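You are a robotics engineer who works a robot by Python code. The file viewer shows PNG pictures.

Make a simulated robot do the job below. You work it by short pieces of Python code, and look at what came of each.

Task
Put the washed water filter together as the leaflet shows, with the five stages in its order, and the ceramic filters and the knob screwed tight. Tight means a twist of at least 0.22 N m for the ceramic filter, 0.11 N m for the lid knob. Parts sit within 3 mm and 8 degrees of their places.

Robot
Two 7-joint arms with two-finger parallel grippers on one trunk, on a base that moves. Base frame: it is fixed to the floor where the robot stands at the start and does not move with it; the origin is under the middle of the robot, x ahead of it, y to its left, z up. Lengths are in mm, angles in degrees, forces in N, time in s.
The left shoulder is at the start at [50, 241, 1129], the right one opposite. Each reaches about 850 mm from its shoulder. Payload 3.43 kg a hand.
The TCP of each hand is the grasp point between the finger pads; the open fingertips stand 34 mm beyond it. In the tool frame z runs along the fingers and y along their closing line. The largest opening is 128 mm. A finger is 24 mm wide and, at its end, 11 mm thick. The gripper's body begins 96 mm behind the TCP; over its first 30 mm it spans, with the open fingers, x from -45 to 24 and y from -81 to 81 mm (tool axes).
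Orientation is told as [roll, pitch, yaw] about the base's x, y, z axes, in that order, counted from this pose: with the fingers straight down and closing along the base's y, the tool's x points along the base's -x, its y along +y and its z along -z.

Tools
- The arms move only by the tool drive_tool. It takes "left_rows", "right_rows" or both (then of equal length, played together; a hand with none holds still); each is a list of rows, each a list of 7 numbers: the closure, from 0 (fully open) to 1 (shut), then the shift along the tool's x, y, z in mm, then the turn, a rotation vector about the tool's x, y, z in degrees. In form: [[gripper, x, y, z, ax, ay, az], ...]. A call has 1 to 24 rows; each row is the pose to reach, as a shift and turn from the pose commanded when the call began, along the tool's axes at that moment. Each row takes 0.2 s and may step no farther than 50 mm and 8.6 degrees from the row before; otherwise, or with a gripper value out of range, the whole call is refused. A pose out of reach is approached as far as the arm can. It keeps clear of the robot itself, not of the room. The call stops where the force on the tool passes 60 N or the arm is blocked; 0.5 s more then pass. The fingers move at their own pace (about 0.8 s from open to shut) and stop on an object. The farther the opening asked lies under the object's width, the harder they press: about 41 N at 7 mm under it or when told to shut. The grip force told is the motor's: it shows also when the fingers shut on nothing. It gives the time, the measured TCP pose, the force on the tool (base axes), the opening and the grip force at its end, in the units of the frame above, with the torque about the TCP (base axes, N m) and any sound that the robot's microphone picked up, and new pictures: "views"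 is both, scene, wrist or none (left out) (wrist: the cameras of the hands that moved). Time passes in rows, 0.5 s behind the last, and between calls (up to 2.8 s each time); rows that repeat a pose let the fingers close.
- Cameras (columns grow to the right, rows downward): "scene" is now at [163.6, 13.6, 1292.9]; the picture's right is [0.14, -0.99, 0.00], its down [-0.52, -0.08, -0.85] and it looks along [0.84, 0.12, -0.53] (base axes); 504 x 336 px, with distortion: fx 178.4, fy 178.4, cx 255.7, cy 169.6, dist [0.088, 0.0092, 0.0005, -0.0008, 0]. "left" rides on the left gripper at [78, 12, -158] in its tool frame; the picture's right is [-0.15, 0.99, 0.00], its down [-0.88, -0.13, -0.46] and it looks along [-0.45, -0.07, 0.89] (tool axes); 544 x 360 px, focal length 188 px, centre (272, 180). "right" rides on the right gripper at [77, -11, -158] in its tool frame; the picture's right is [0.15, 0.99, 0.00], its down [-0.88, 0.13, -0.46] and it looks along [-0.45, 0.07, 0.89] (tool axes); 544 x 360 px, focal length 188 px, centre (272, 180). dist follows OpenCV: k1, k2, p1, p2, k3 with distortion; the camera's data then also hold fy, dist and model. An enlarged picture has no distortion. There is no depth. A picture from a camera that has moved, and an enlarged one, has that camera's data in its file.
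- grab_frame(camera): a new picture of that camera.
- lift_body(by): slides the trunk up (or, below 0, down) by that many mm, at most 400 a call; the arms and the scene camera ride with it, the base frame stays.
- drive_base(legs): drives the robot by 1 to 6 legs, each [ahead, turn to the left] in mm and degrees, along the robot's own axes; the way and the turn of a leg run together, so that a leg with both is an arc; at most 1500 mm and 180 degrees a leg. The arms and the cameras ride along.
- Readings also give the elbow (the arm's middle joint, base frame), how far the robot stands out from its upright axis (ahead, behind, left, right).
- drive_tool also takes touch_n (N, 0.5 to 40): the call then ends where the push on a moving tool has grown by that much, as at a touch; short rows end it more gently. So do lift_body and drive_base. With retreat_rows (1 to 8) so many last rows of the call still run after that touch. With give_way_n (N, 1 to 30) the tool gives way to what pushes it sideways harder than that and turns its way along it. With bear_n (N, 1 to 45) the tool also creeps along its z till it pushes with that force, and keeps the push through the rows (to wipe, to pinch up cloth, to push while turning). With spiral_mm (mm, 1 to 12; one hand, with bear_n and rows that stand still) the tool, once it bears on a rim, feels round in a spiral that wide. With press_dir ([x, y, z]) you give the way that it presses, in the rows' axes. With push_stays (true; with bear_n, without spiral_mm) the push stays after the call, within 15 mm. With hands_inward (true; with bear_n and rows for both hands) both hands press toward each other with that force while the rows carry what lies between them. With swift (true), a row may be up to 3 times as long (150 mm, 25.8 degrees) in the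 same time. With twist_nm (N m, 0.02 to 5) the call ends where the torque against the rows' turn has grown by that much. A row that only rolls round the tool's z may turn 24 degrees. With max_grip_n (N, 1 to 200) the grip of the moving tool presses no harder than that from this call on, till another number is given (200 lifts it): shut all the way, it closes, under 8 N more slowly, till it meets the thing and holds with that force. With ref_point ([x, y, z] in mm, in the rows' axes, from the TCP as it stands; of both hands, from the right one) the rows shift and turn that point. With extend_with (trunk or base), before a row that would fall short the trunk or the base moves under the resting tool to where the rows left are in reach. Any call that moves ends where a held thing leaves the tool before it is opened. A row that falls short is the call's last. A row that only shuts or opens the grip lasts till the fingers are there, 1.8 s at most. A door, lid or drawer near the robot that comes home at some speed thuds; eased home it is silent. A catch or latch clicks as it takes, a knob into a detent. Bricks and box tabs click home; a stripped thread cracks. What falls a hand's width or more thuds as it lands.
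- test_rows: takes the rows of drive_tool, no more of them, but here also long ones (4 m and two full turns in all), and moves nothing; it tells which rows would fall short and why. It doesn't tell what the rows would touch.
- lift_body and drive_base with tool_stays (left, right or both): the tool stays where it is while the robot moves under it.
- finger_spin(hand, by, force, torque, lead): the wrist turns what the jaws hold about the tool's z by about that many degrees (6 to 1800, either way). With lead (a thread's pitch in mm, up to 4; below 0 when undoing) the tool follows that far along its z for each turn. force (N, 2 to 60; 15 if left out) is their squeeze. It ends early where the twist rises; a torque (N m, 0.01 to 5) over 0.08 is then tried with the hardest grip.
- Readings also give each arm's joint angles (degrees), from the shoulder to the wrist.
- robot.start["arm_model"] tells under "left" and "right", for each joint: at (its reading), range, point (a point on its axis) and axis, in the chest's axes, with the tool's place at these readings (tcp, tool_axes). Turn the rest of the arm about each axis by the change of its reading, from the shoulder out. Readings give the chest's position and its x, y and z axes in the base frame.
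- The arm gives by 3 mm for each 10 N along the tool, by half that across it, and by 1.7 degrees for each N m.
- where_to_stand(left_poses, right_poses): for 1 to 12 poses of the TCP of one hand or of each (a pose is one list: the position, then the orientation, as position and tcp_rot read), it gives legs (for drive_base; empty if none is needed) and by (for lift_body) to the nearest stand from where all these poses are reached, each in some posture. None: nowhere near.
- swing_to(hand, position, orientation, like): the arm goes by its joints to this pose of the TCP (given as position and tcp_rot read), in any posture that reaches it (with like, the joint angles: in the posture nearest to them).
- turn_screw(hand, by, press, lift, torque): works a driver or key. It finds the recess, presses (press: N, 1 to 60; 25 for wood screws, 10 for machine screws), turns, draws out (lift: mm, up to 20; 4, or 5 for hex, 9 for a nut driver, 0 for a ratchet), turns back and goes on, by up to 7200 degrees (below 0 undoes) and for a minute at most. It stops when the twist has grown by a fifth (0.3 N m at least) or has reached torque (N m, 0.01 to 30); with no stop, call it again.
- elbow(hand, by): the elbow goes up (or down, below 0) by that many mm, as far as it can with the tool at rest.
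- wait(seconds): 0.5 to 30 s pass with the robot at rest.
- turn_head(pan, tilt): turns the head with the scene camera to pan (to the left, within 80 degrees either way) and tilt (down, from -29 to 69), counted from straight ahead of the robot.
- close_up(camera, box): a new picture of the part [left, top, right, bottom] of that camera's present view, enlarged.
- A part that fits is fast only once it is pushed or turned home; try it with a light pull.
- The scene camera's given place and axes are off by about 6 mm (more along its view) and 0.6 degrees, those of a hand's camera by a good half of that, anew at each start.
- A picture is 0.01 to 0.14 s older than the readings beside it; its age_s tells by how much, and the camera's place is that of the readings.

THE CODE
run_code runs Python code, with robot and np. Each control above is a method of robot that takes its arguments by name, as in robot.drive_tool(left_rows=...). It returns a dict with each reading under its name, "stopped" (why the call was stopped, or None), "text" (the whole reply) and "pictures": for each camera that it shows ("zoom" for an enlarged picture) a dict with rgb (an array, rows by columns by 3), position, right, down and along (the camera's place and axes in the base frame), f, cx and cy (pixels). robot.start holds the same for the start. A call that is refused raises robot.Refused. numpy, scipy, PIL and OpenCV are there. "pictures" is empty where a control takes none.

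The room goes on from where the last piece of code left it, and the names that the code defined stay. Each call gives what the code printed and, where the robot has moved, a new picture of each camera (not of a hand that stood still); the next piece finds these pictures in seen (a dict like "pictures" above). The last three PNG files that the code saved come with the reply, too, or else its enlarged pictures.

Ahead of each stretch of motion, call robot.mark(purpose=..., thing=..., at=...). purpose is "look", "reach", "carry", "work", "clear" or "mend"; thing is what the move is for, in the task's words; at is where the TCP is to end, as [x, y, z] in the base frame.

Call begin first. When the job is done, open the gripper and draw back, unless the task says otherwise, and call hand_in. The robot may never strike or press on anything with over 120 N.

Request:
begin()

```text
The code runs in /workdir/runs/start0.
clock: 0.0
left_position: [361.5, 251.3, 1279.2]
left_tcp_rot: [0.0, 0.0, 0.0]
left_contact_force: [0.2, 0.6, 0.0]
left_torque: [0.0, -0.02, -0.03]
left_gripper_width: 128.0
left_finger_force: 0.1
left_joint angles: [-15.9, 146.7, 51.3, 79.0, -36.2, 113.0, -144.5]
left_elbow: [134.9, 397.7, 1381.9]
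right_position: [369.6, -44.6, 1284.0]
right_tcp_rot: [0.1, -0.1, 0.0]
right_contact_force: [-0.3, 0.5, -0.9]
right_torque: [-0.02, 0.0, -0.01]
right_gripper_width: 128.0
right_finger_force: 0.0
right_joint angles: [144.2, 9.3, -96.2, 62.6, -41.3, 115.2, -118.2]
right_elbow: [233.1, -270.6, 1377.3]
trunk travel left (down, up): [-300.0, 101.0]
robot x, y, heading: [-0.6, -1.6, -0.0]
stands out: [416.0, 280.0, 473.0, 338.0]
chest position: [-0.2, 0.5, 1128.3]
chest axes: [[1.0, 0.0, 0.0], [0.0, 1.0, 0.0], [0.0, 0.0, 1.0]]
head pan, tilt: [8.2, 31.9]
at 0 s; pictures: scene, right, left
```

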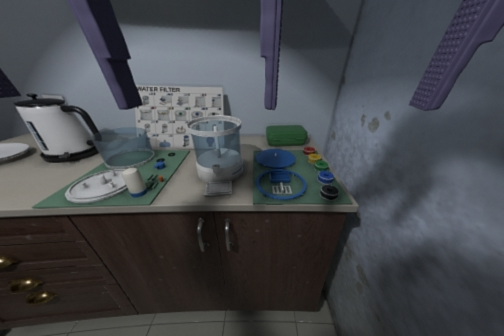

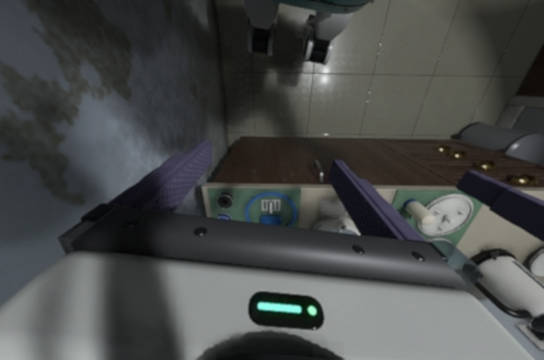

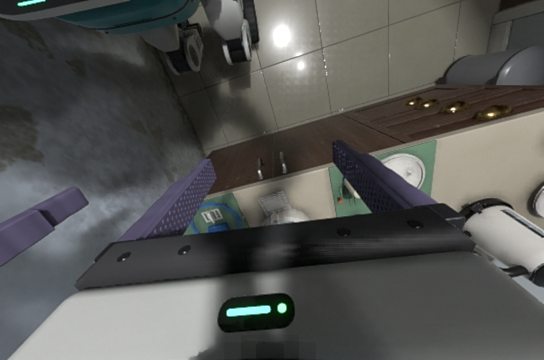

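```python
from PIL import Image
import cv2
print(robot.start.keys())
def save(p,name,s=1):
    im=Image.fromarray(p['rgb'])
    if s!=1: im=im.resize((int(im.width*s),int(im.height*s)),Image.LANCZOS)
    im.save(name)
Z={}
def zoom(name,box,cam='scene',s=1):
    r=robot.close_up(camera=cam,box=box)
    p=r['pictures']['zoom']; Z[name]=p
    save(p,name+'.png',s)
    return p
p=zoom('leaf',[130,80,230,152])
print({k:(v if k!='rgb' else v.shape) for k,v in p.items()})
zoom('leftmat',[40,120,200,220])
zoom('rightmat',[240,130,360,210])
```

```text
dict_keys(['stopped', 'text', 'clock', 'left_position', 'left_tcp_rot', 'left_contact_force', 'left_torque', 'left_gripper_width', 'left_finger_force', 'left_joint angles', 'left_elbow', 'right_position', 'right_tcp_rot', 'right_contact_force', 'right_torque', 'right_gripper_width', 'right_finger_force', 'right_joint angles', 'right_elbow', 'trunk travel left (down, up)', 'robot x, y, heading', 'stands out', 'chest position', 'chest axes', 'head pan, tilt', 'pictures', 'arm_model'])
{'position': array([ 163.6,   13.6, 1292.9]), 'right': array([ 0.1429, -0.9897,  0.    ]), 'down': array([-0.5223, -0.0754, -0.8494]), 'along': array([ 0.8407,  0.1214, -0.5277]), 'f': 837.2, 'cx': 593.1, 'cy': 410.8, 'age_s': 0.015, 'rgb': (332, 504, 3)}
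at 0 s; pictures: leaf.png, leftmat.png, rightmat.png
```

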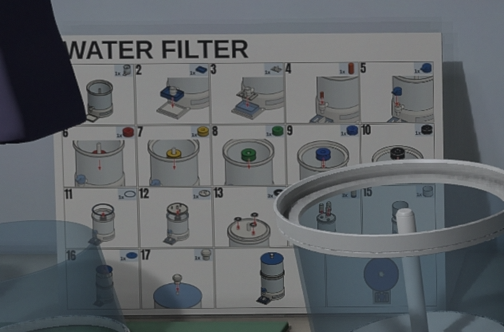

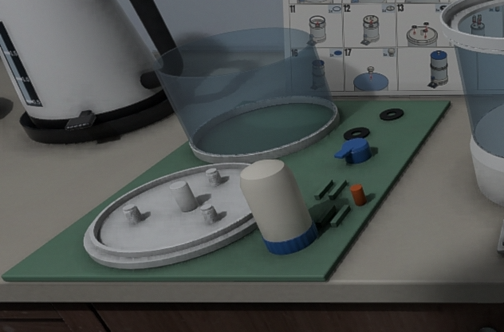

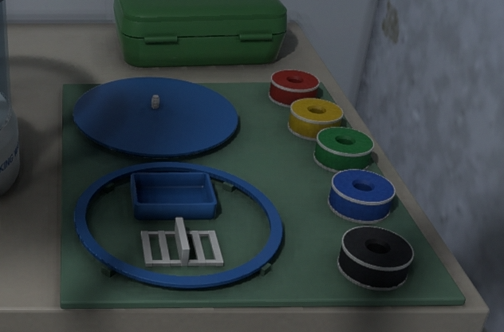

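```python
zoom('l1',[134,88,188,124],s=2)
zoom('l2',[174,88,228,124],s=2)
zoom('l3',[134,116,188,152],s=2)
```

```text
at 0 s; pictures: l1.png, l2.png, l3.png
```

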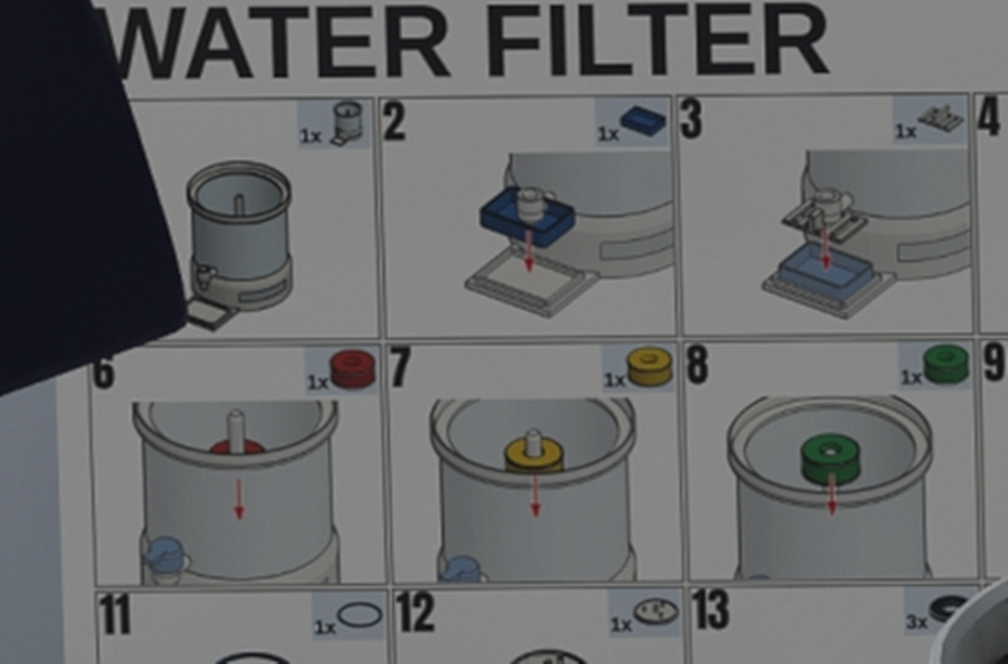

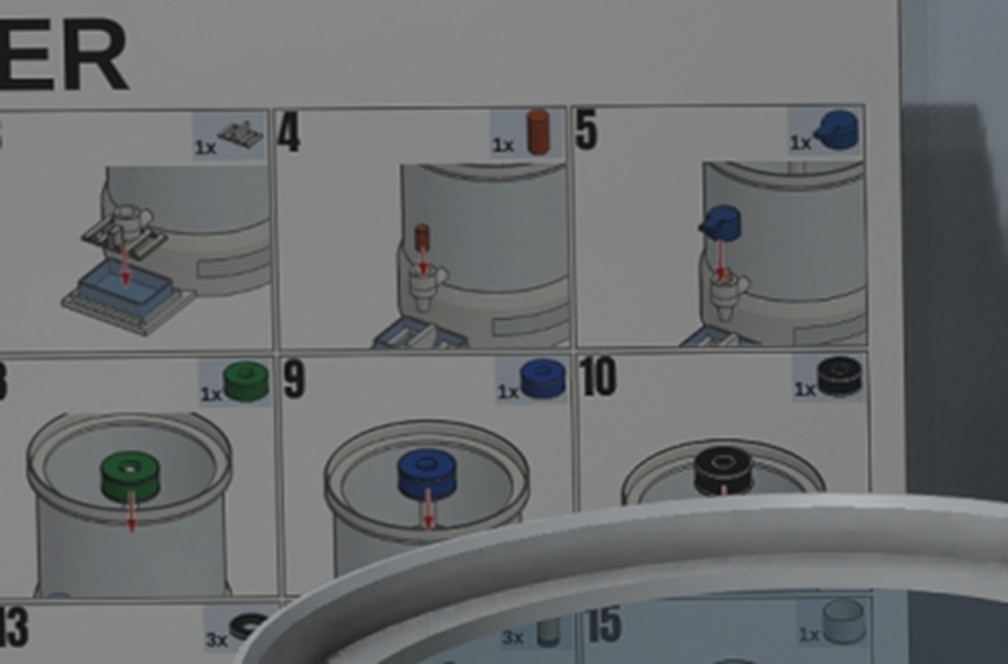

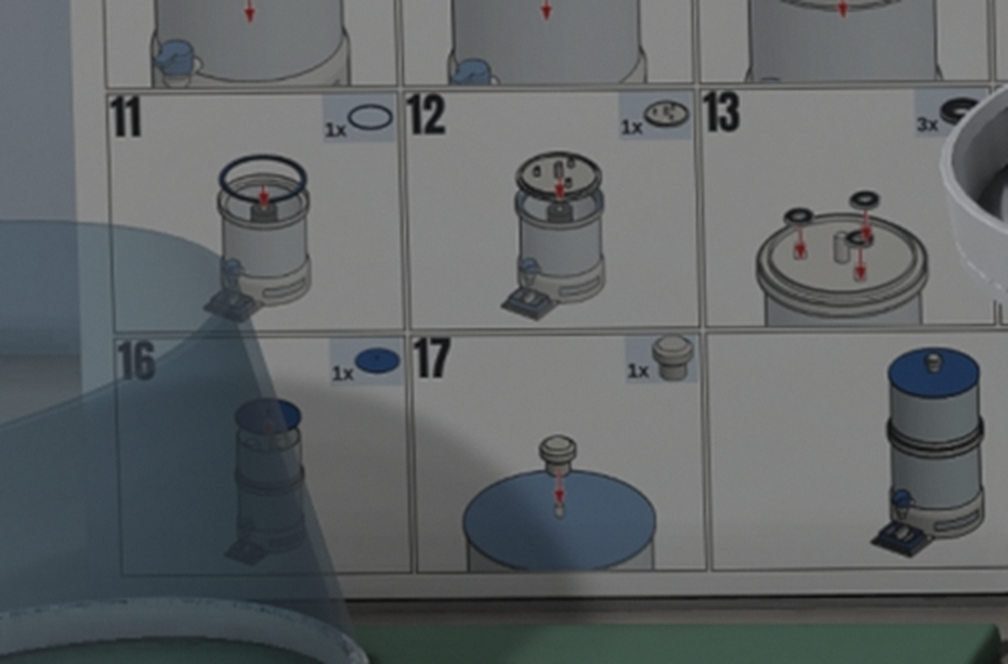

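```python
zoom('l4',[174,116,228,152],s=2)
zoom('m1',[120,140,195,205],s=2)
zoom('m2',[85,120,175,180],s=2)
```

```text
at 0 s; pictures: l4.png, m1.png, m2.png
```

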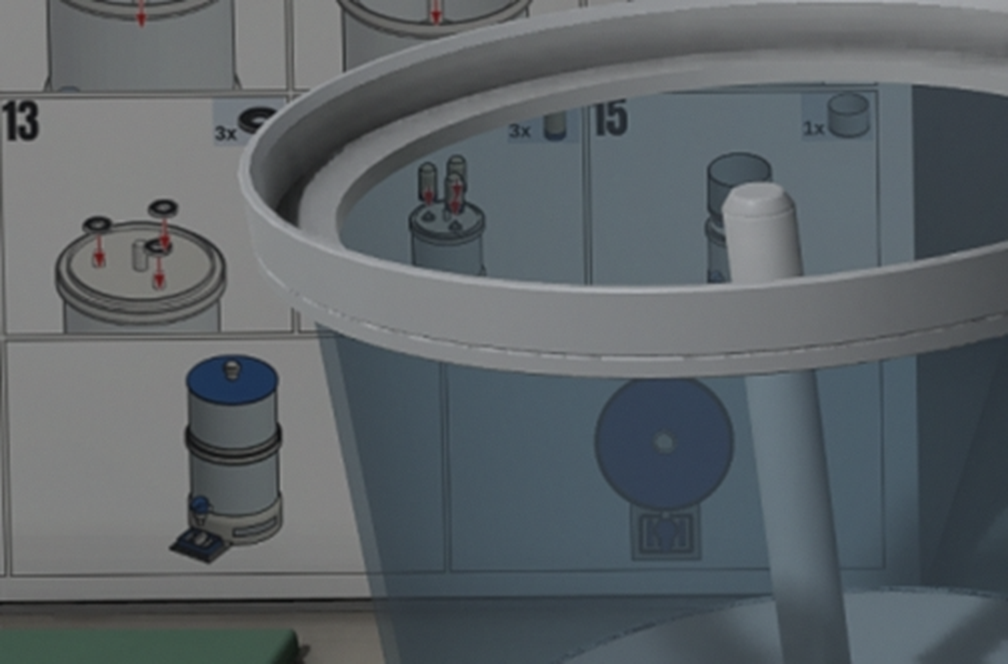

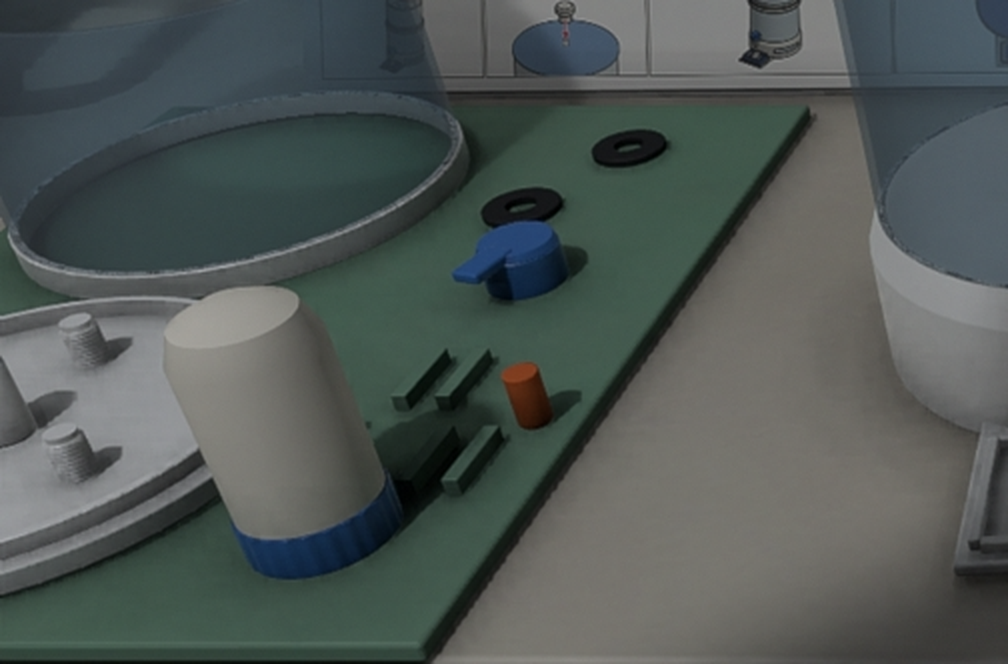

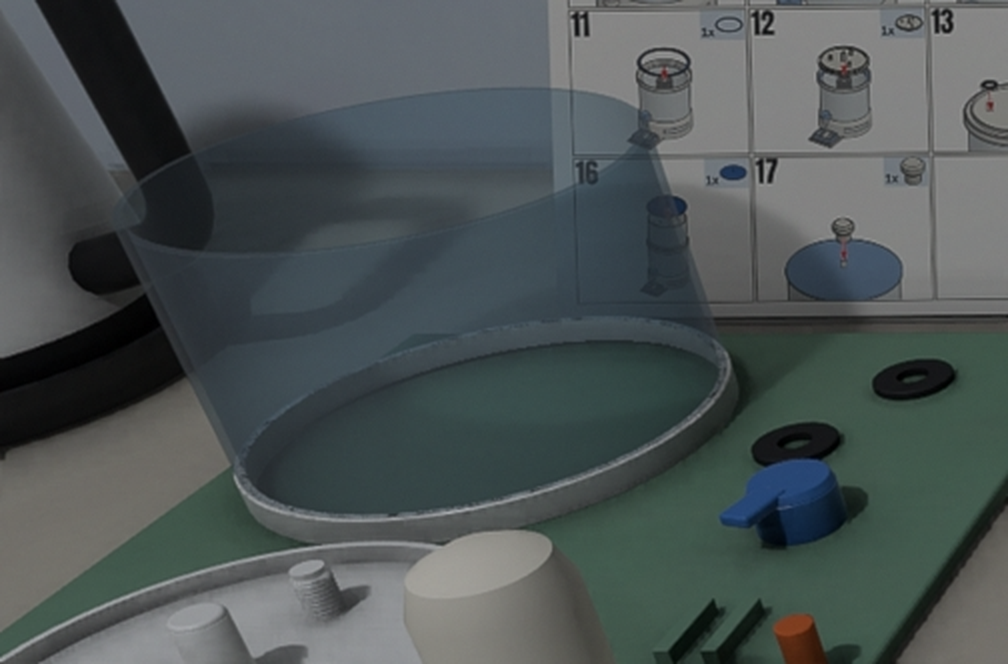

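```python
zoom('t1',[170,110,290,205],s=2)
zoom('t2',[190,160,250,200],s=2)
zoom('all',[0,70,370,230],s=2)
```

```text
at 0 s; pictures: t1.png, t2.png, all.png
```

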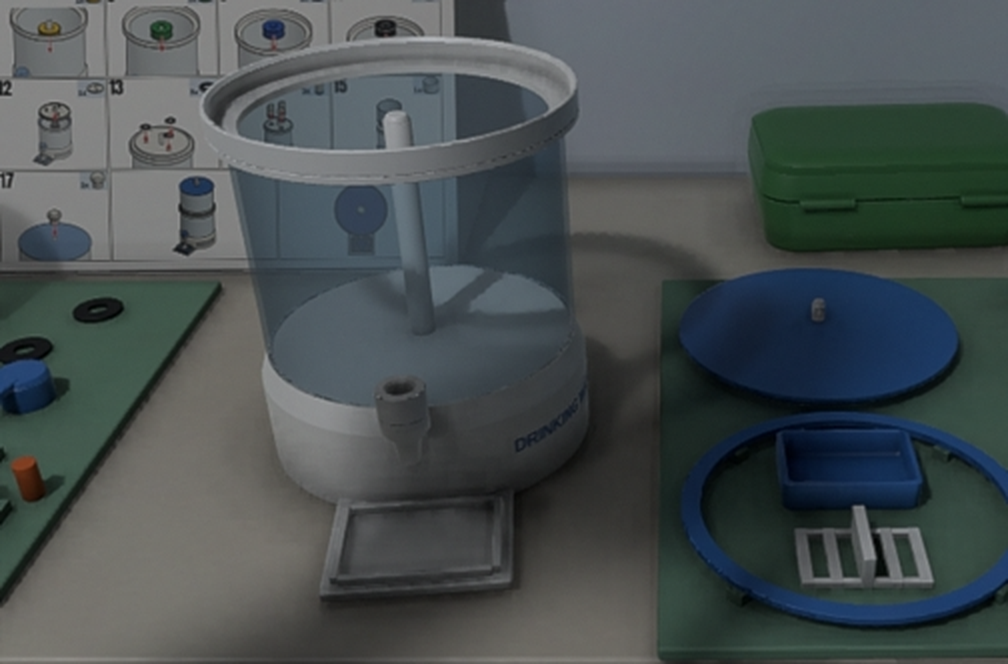

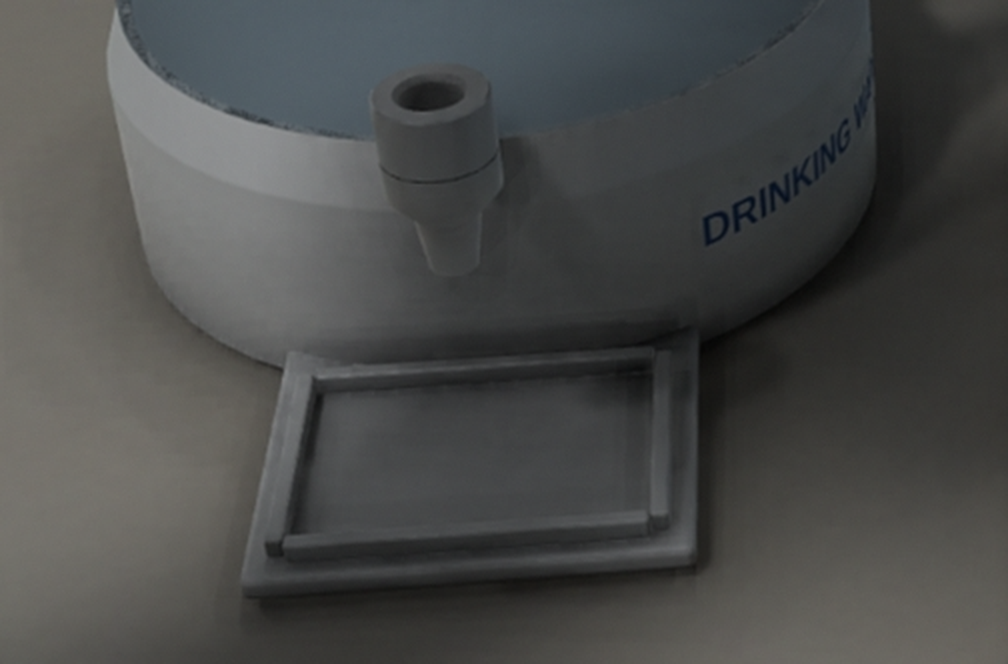

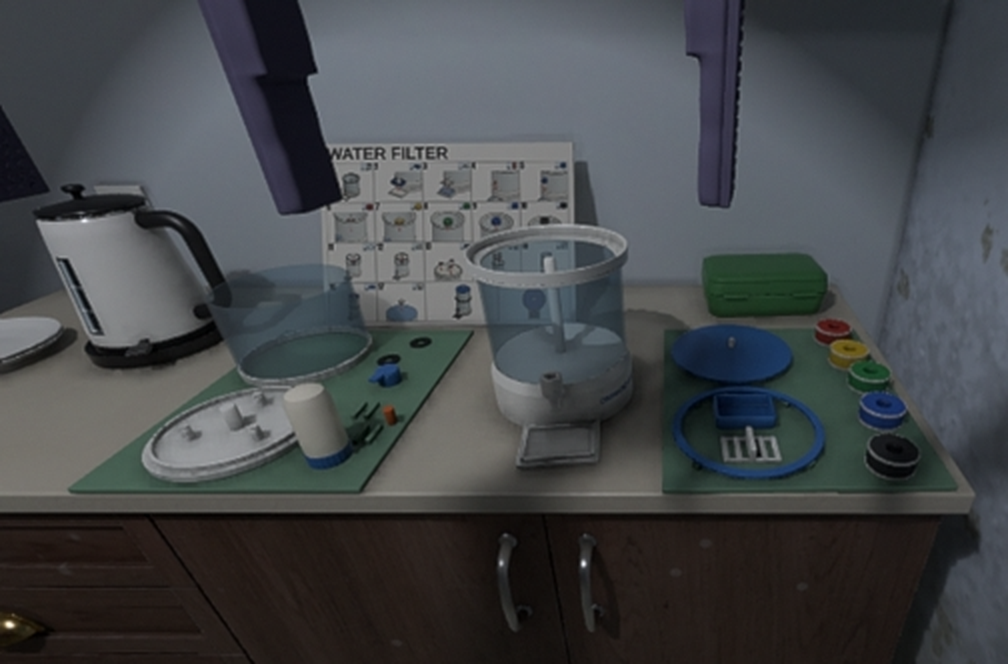

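```python
zoom('hl',[320,130,450,225],cam='left',s=2)
zoom('hr',[380,175,500,260],cam='right',s=2)
zoom('hr2',[195,175,315,240],cam='right',s=2)
```

```text
at 0 s; pictures: hl.png, hr.png, hr2.png
```

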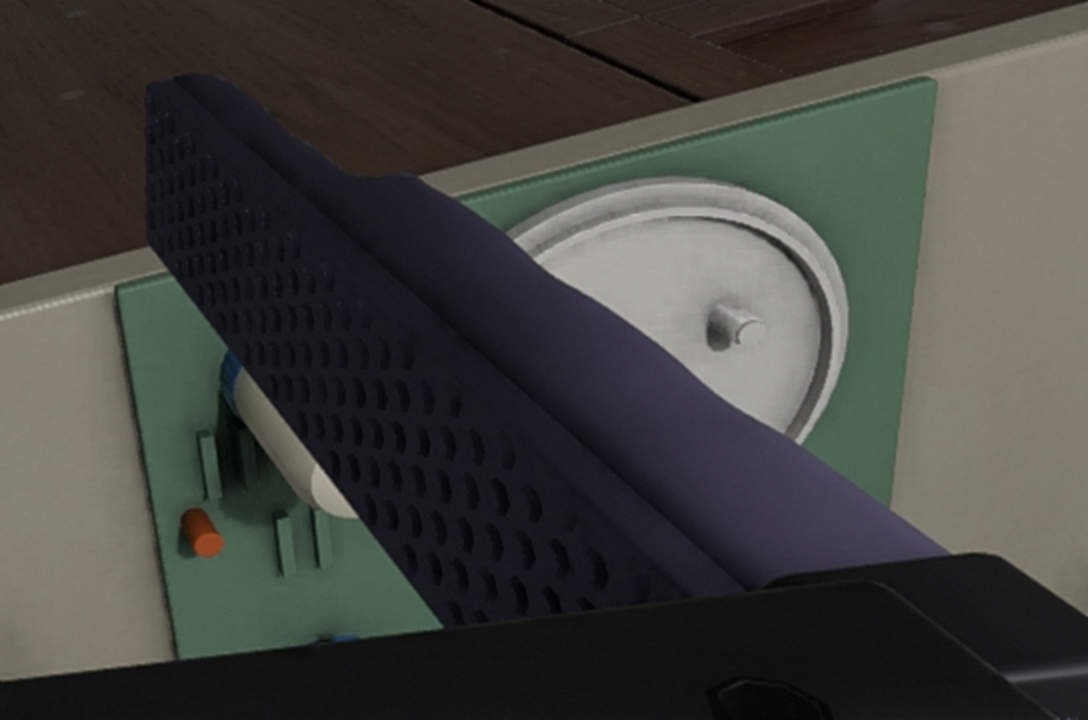

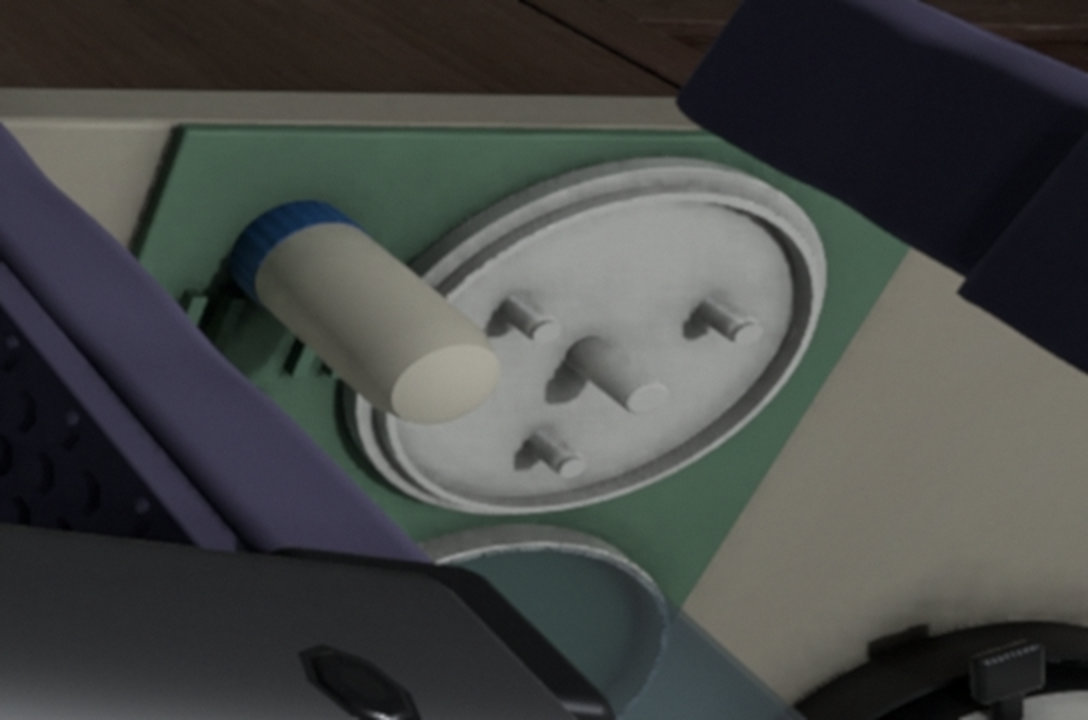

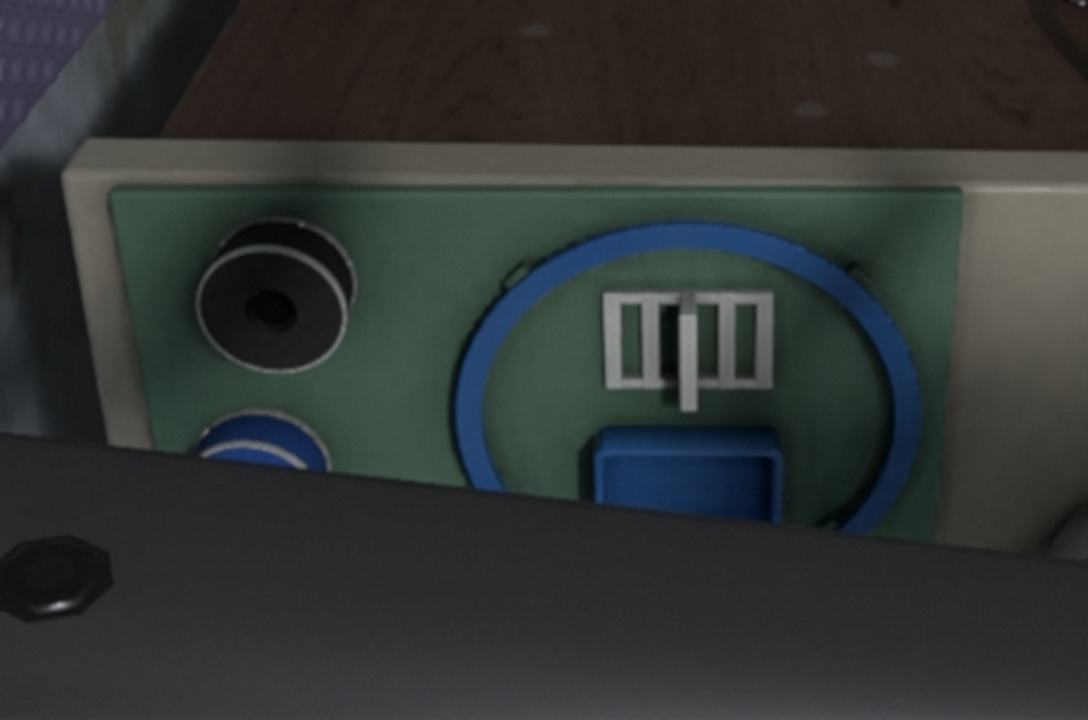

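```python
zoom('a1',[0,90,110,200],s=2)
zoom('a2',[400,40,544,240],cam='left',s=2)
zoom('a3',[255,115,330,160],s=2)
```

```text
at 0 s; pictures: a1.png, a2.png, a3.png
```

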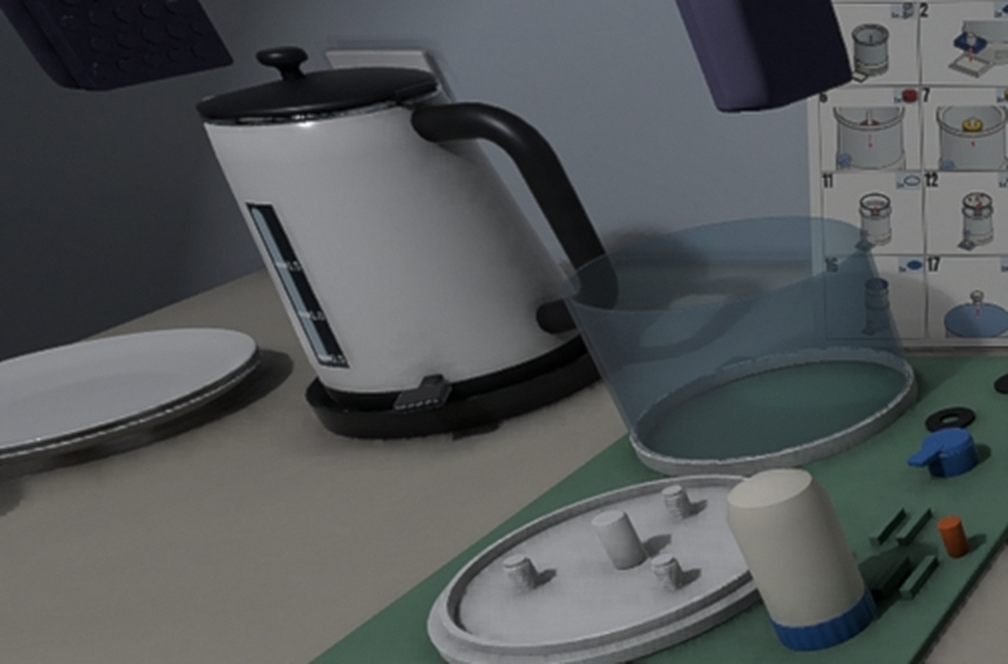

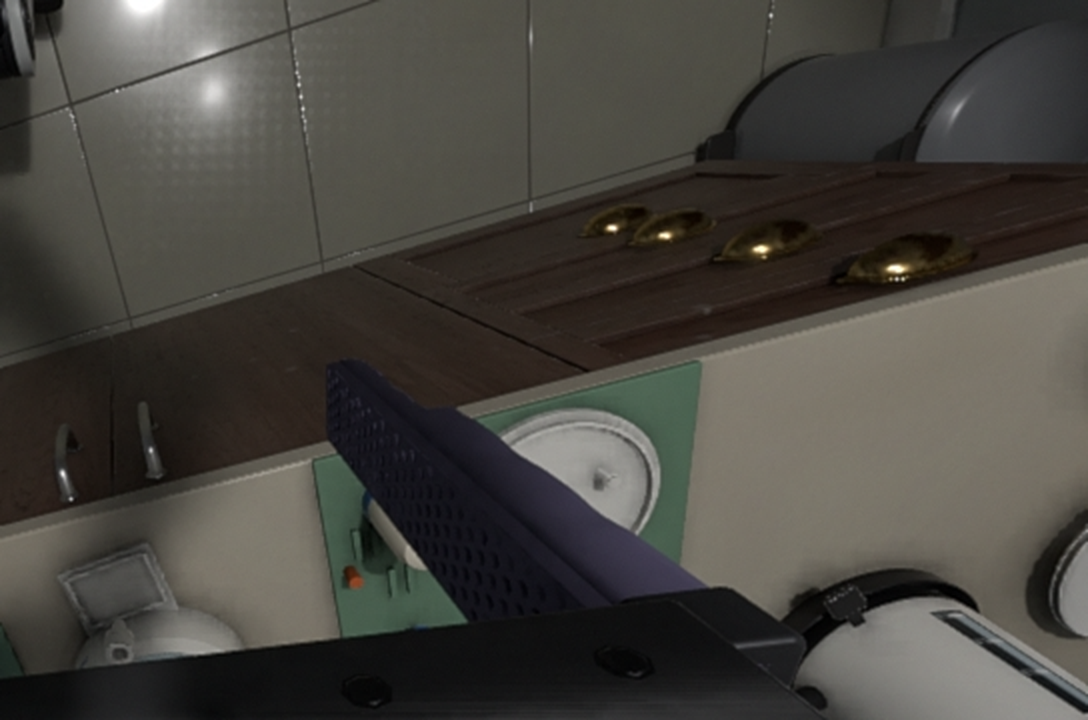

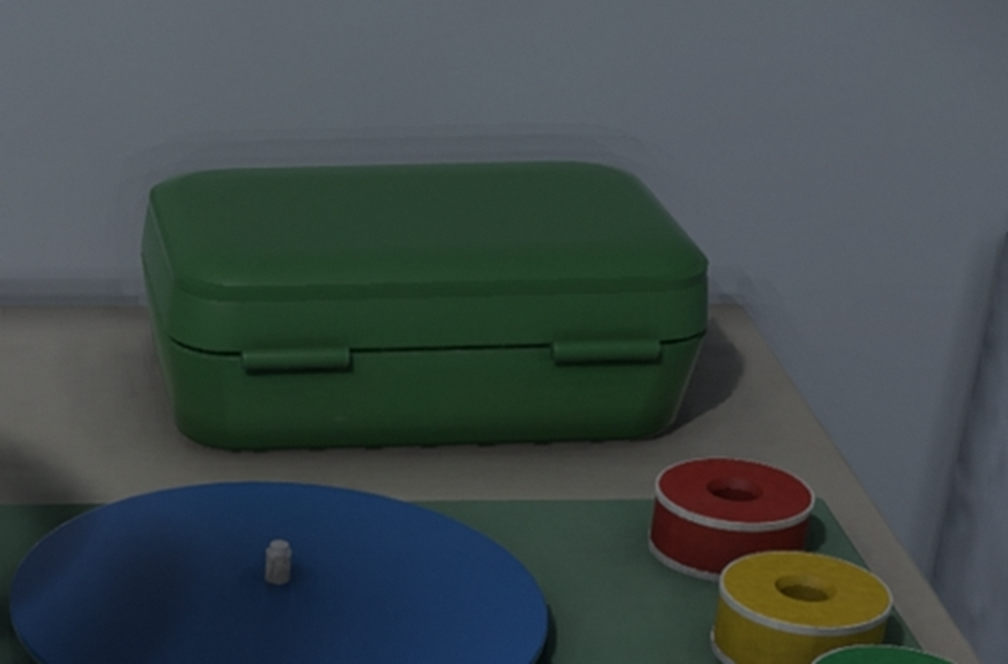

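```python
robot.mark(purpose="look",thing="missing ceramic filters, washer and knob",at=[361.5,251.3,1279.2])
r=robot.turn_head(pan=75,tilt=25)
print(r['text'])
save(r['pictures']['scene'],'s.png',2)
```

```text
clock: 1.8
left_position: [361.5, 251.3, 1279.2]
left_tcp_rot: [0.0, 0.0, 0.0]
left_contact_force: [0.0, -1.0, -0.5]
left_torque: [0.02, 0.01, 0.01]
left_gripper_width: 128.0
left_finger_force: 0.2
left_joint angles: [-15.9, 146.7, 51.3, 79.0, -36.2, 113.0, -144.5]
left_elbow: [134.9, 397.7, 1381.9]
right_position: [369.6, -44.6, 1284.0]
right_tcp_rot: [0.1, -0.1, 0.0]
right_contact_force: [0.4, -0.5, 0.1]
right_torque: [0.01, 0.02, -0.01]
right_gripper_width: 128.0
right_finger_force: 0.1
right_joint angles: [144.2, 9.3, -96.2, 62.6, -41.3, 115.2, -118.2]
right_elbow: [233.1, -270.6, 1377.3]
trunk travel left (down, up): [-300.0, 101.0]
robot x, y, heading: [-0.6, -1.6, -0.0]
stands out: [416.0, 280.0, 473.0, 338.0]
chest position: [-0.2, 0.5, 1128.3]
chest axes: [[1.0, 0.0, 0.0], [0.0, 1.0, 0.0], [0.0, 0.0, 1.0]]
head pan, tilt: [75.0, 25.0]
at 2 s; pictures: scene, s.png
```

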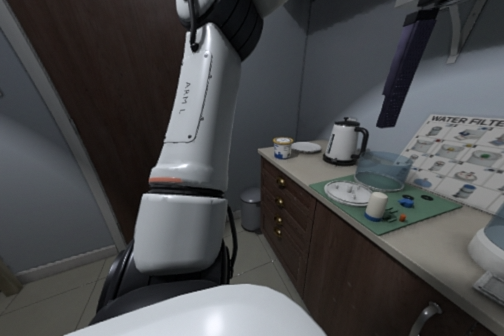

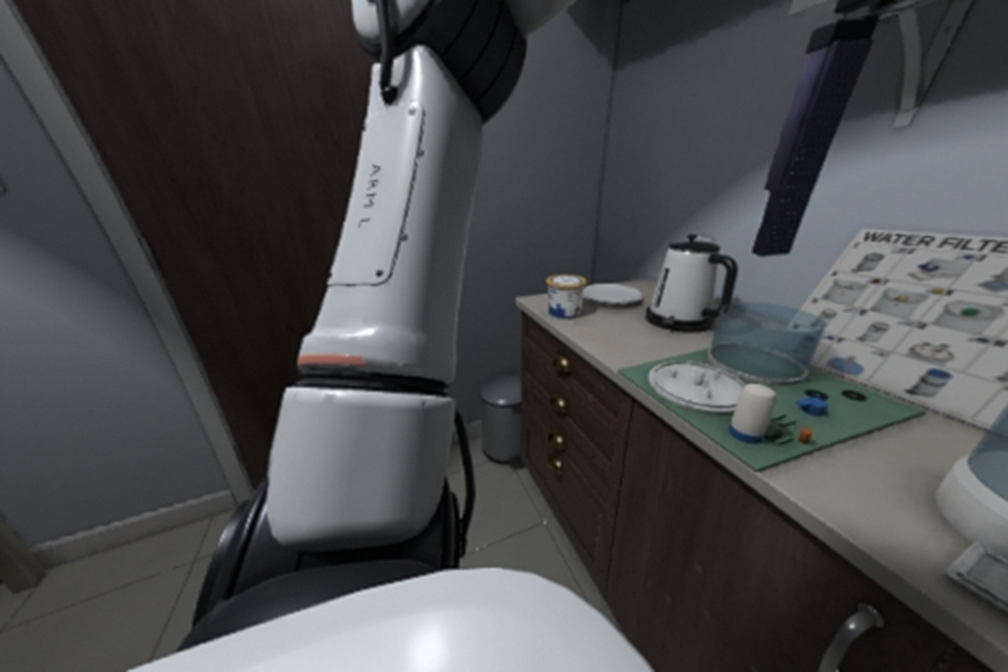

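```python
print({k:(v if k!='rgb' else v.shape) for k,v in seen['scene'].items()})
zoom('b1',[310,165,450,240],s=2)
zoom('b2',[255,115,345,175],s=2)
zoom('b3',[0,200,120,310],s=2)
```

```text
{'position': array([  95.2,   94.2, 1304.4]), 'right': array([ 0.9658, -0.2592,  0.    ]), 'down': array([-0.1095, -0.408 , -0.9064]), 'along': array([ 0.235 ,  0.8754, -0.4224]), 'f': 178.4, 'cx': 255.7, 'cy': 169.6, 'fy': 178.4, 'dist': array([ 0.088 ,  0.0092,  0.0005, -0.0008,  0.    ]), 'model': 'radial', 'age_s': 0.033, 'rgb': (336, 504, 3)}
at 2 s; pictures: b1.png, b2.png, b3.png
```

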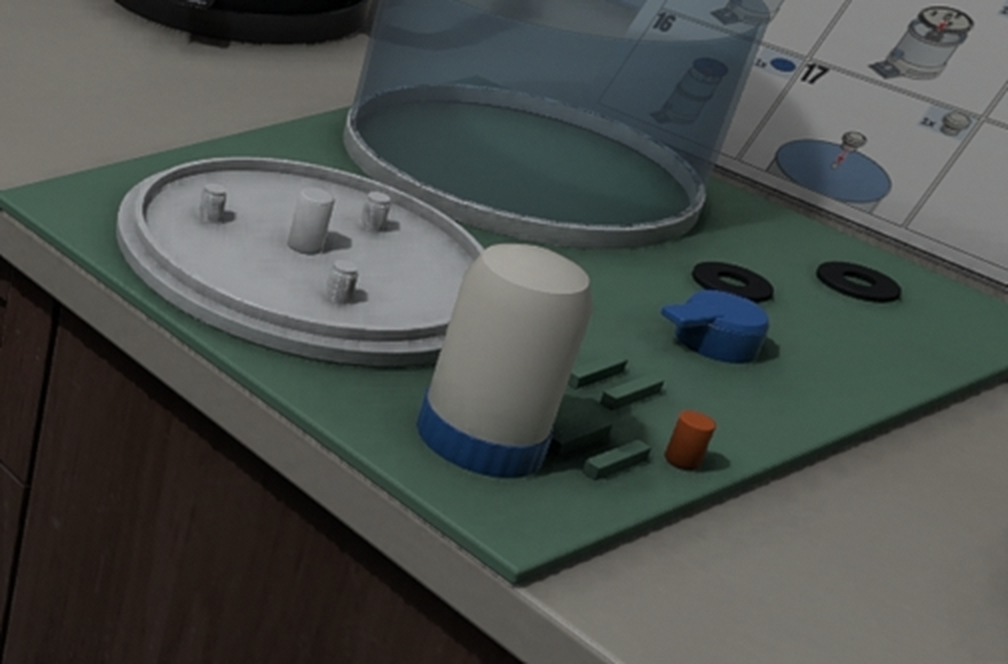

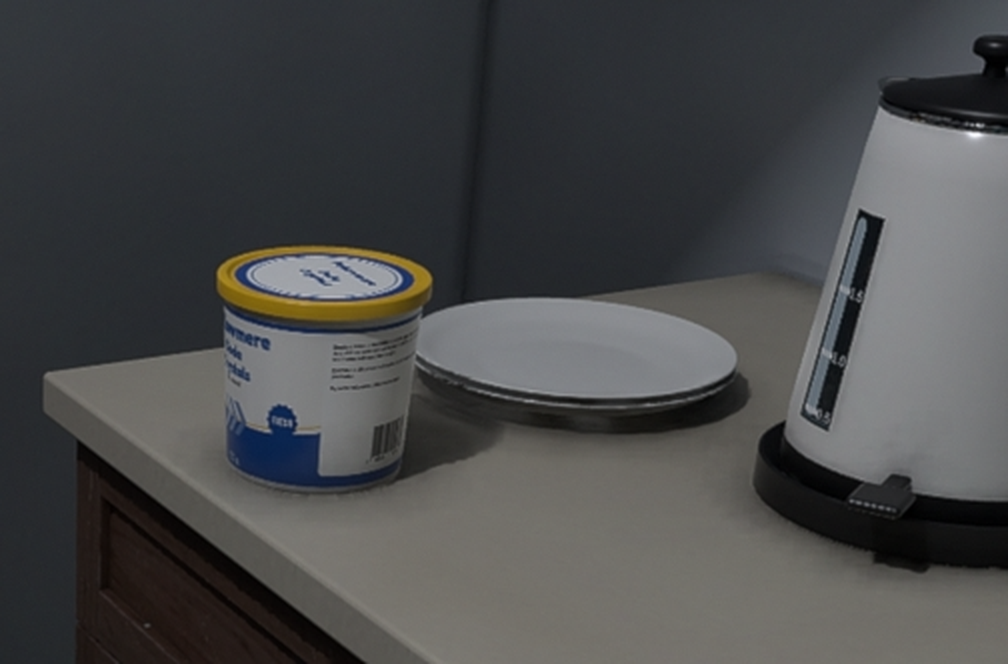

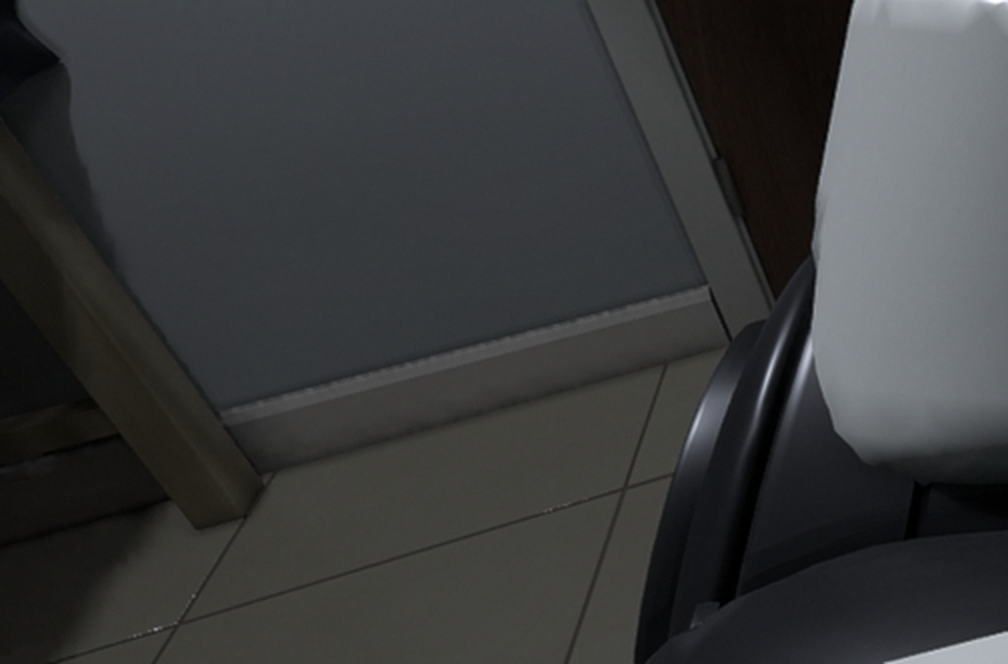

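```python
r=robot.turn_head(pan=5,tilt=-5)
save(r['pictures']['scene'],'s.png',2)
print({k:(v if k!='rgb' else v.shape) for k,v in r['pictures']['scene'].items()})
```

```text
{'position': array([ 163. ,    8.3, 1355.4]), 'right': array([ 0.0879, -0.9961,  0.    ]), 'down': array([ 0.0852,  0.0075, -0.9963]), 'along': array([0.9925, 0.0876, 0.0855]), 'f': 178.4, 'cx': 255.7, 'cy': 169.6, 'fy': 178.4, 'dist': array([ 0.088 ,  0.0092,  0.0005, -0.0008,  0.    ]), 'model': 'radial', 'age_s': 0.015, 'rgb': (336, 504, 3)}
at 4 s; pictures: scene, s.png
```

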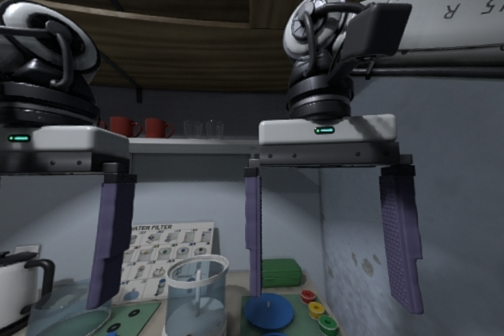

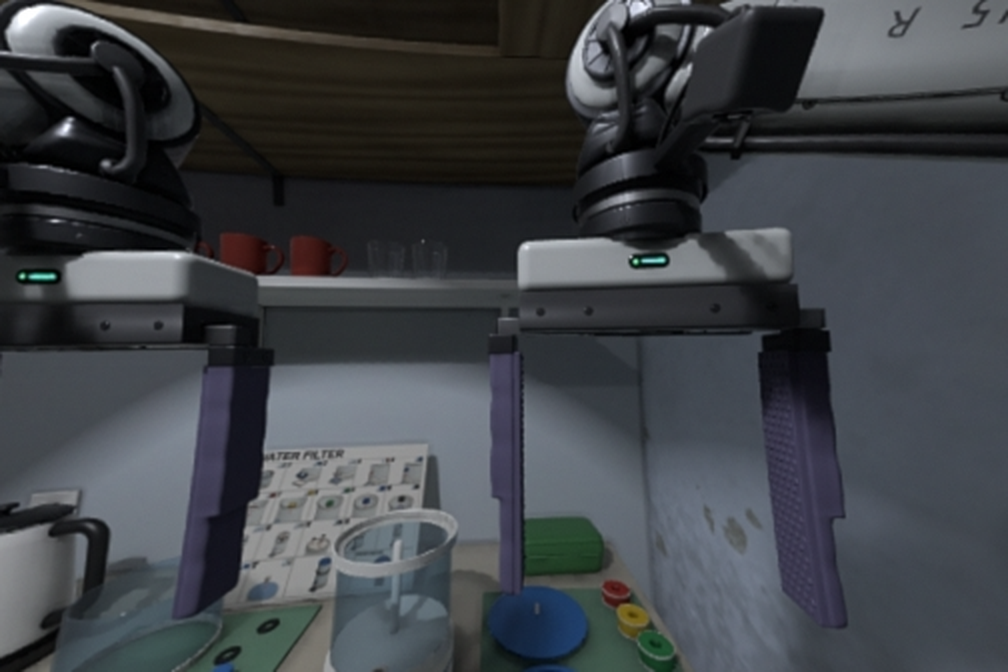

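```python
zoom('c1',[90,100,270,165],s=2)
zoom('c2',[150,240,350,336],s=2)
r=robot.turn_head(pan=-80,tilt=30)
save(r['pictures']['scene'],'s.png',2)
print({k:(v if k!='rgb' else v.shape) for k,v in r['pictures']['scene'].items()})
```

```text
{'position': array([  86.7,  -94. , 1295.8]), 'right': array([-0.9846, -0.1748,  0.    ]), 'down': array([-0.0876,  0.4937, -0.8652]), 'along': array([ 0.1512, -0.8519, -0.5014]), 'f': 178.4, 'cx': 255.7, 'cy': 169.6, 'fy': 178.4, 'dist': array([ 0.088 ,  0.0092,  0.0005, -0.0008,  0.    ]), 'model': 'radial', 'age_s': 0.044, 'rgb': (336, 504, 3)}
at 6 s; pictures: scene, c1.png, c2.png, s.png
```

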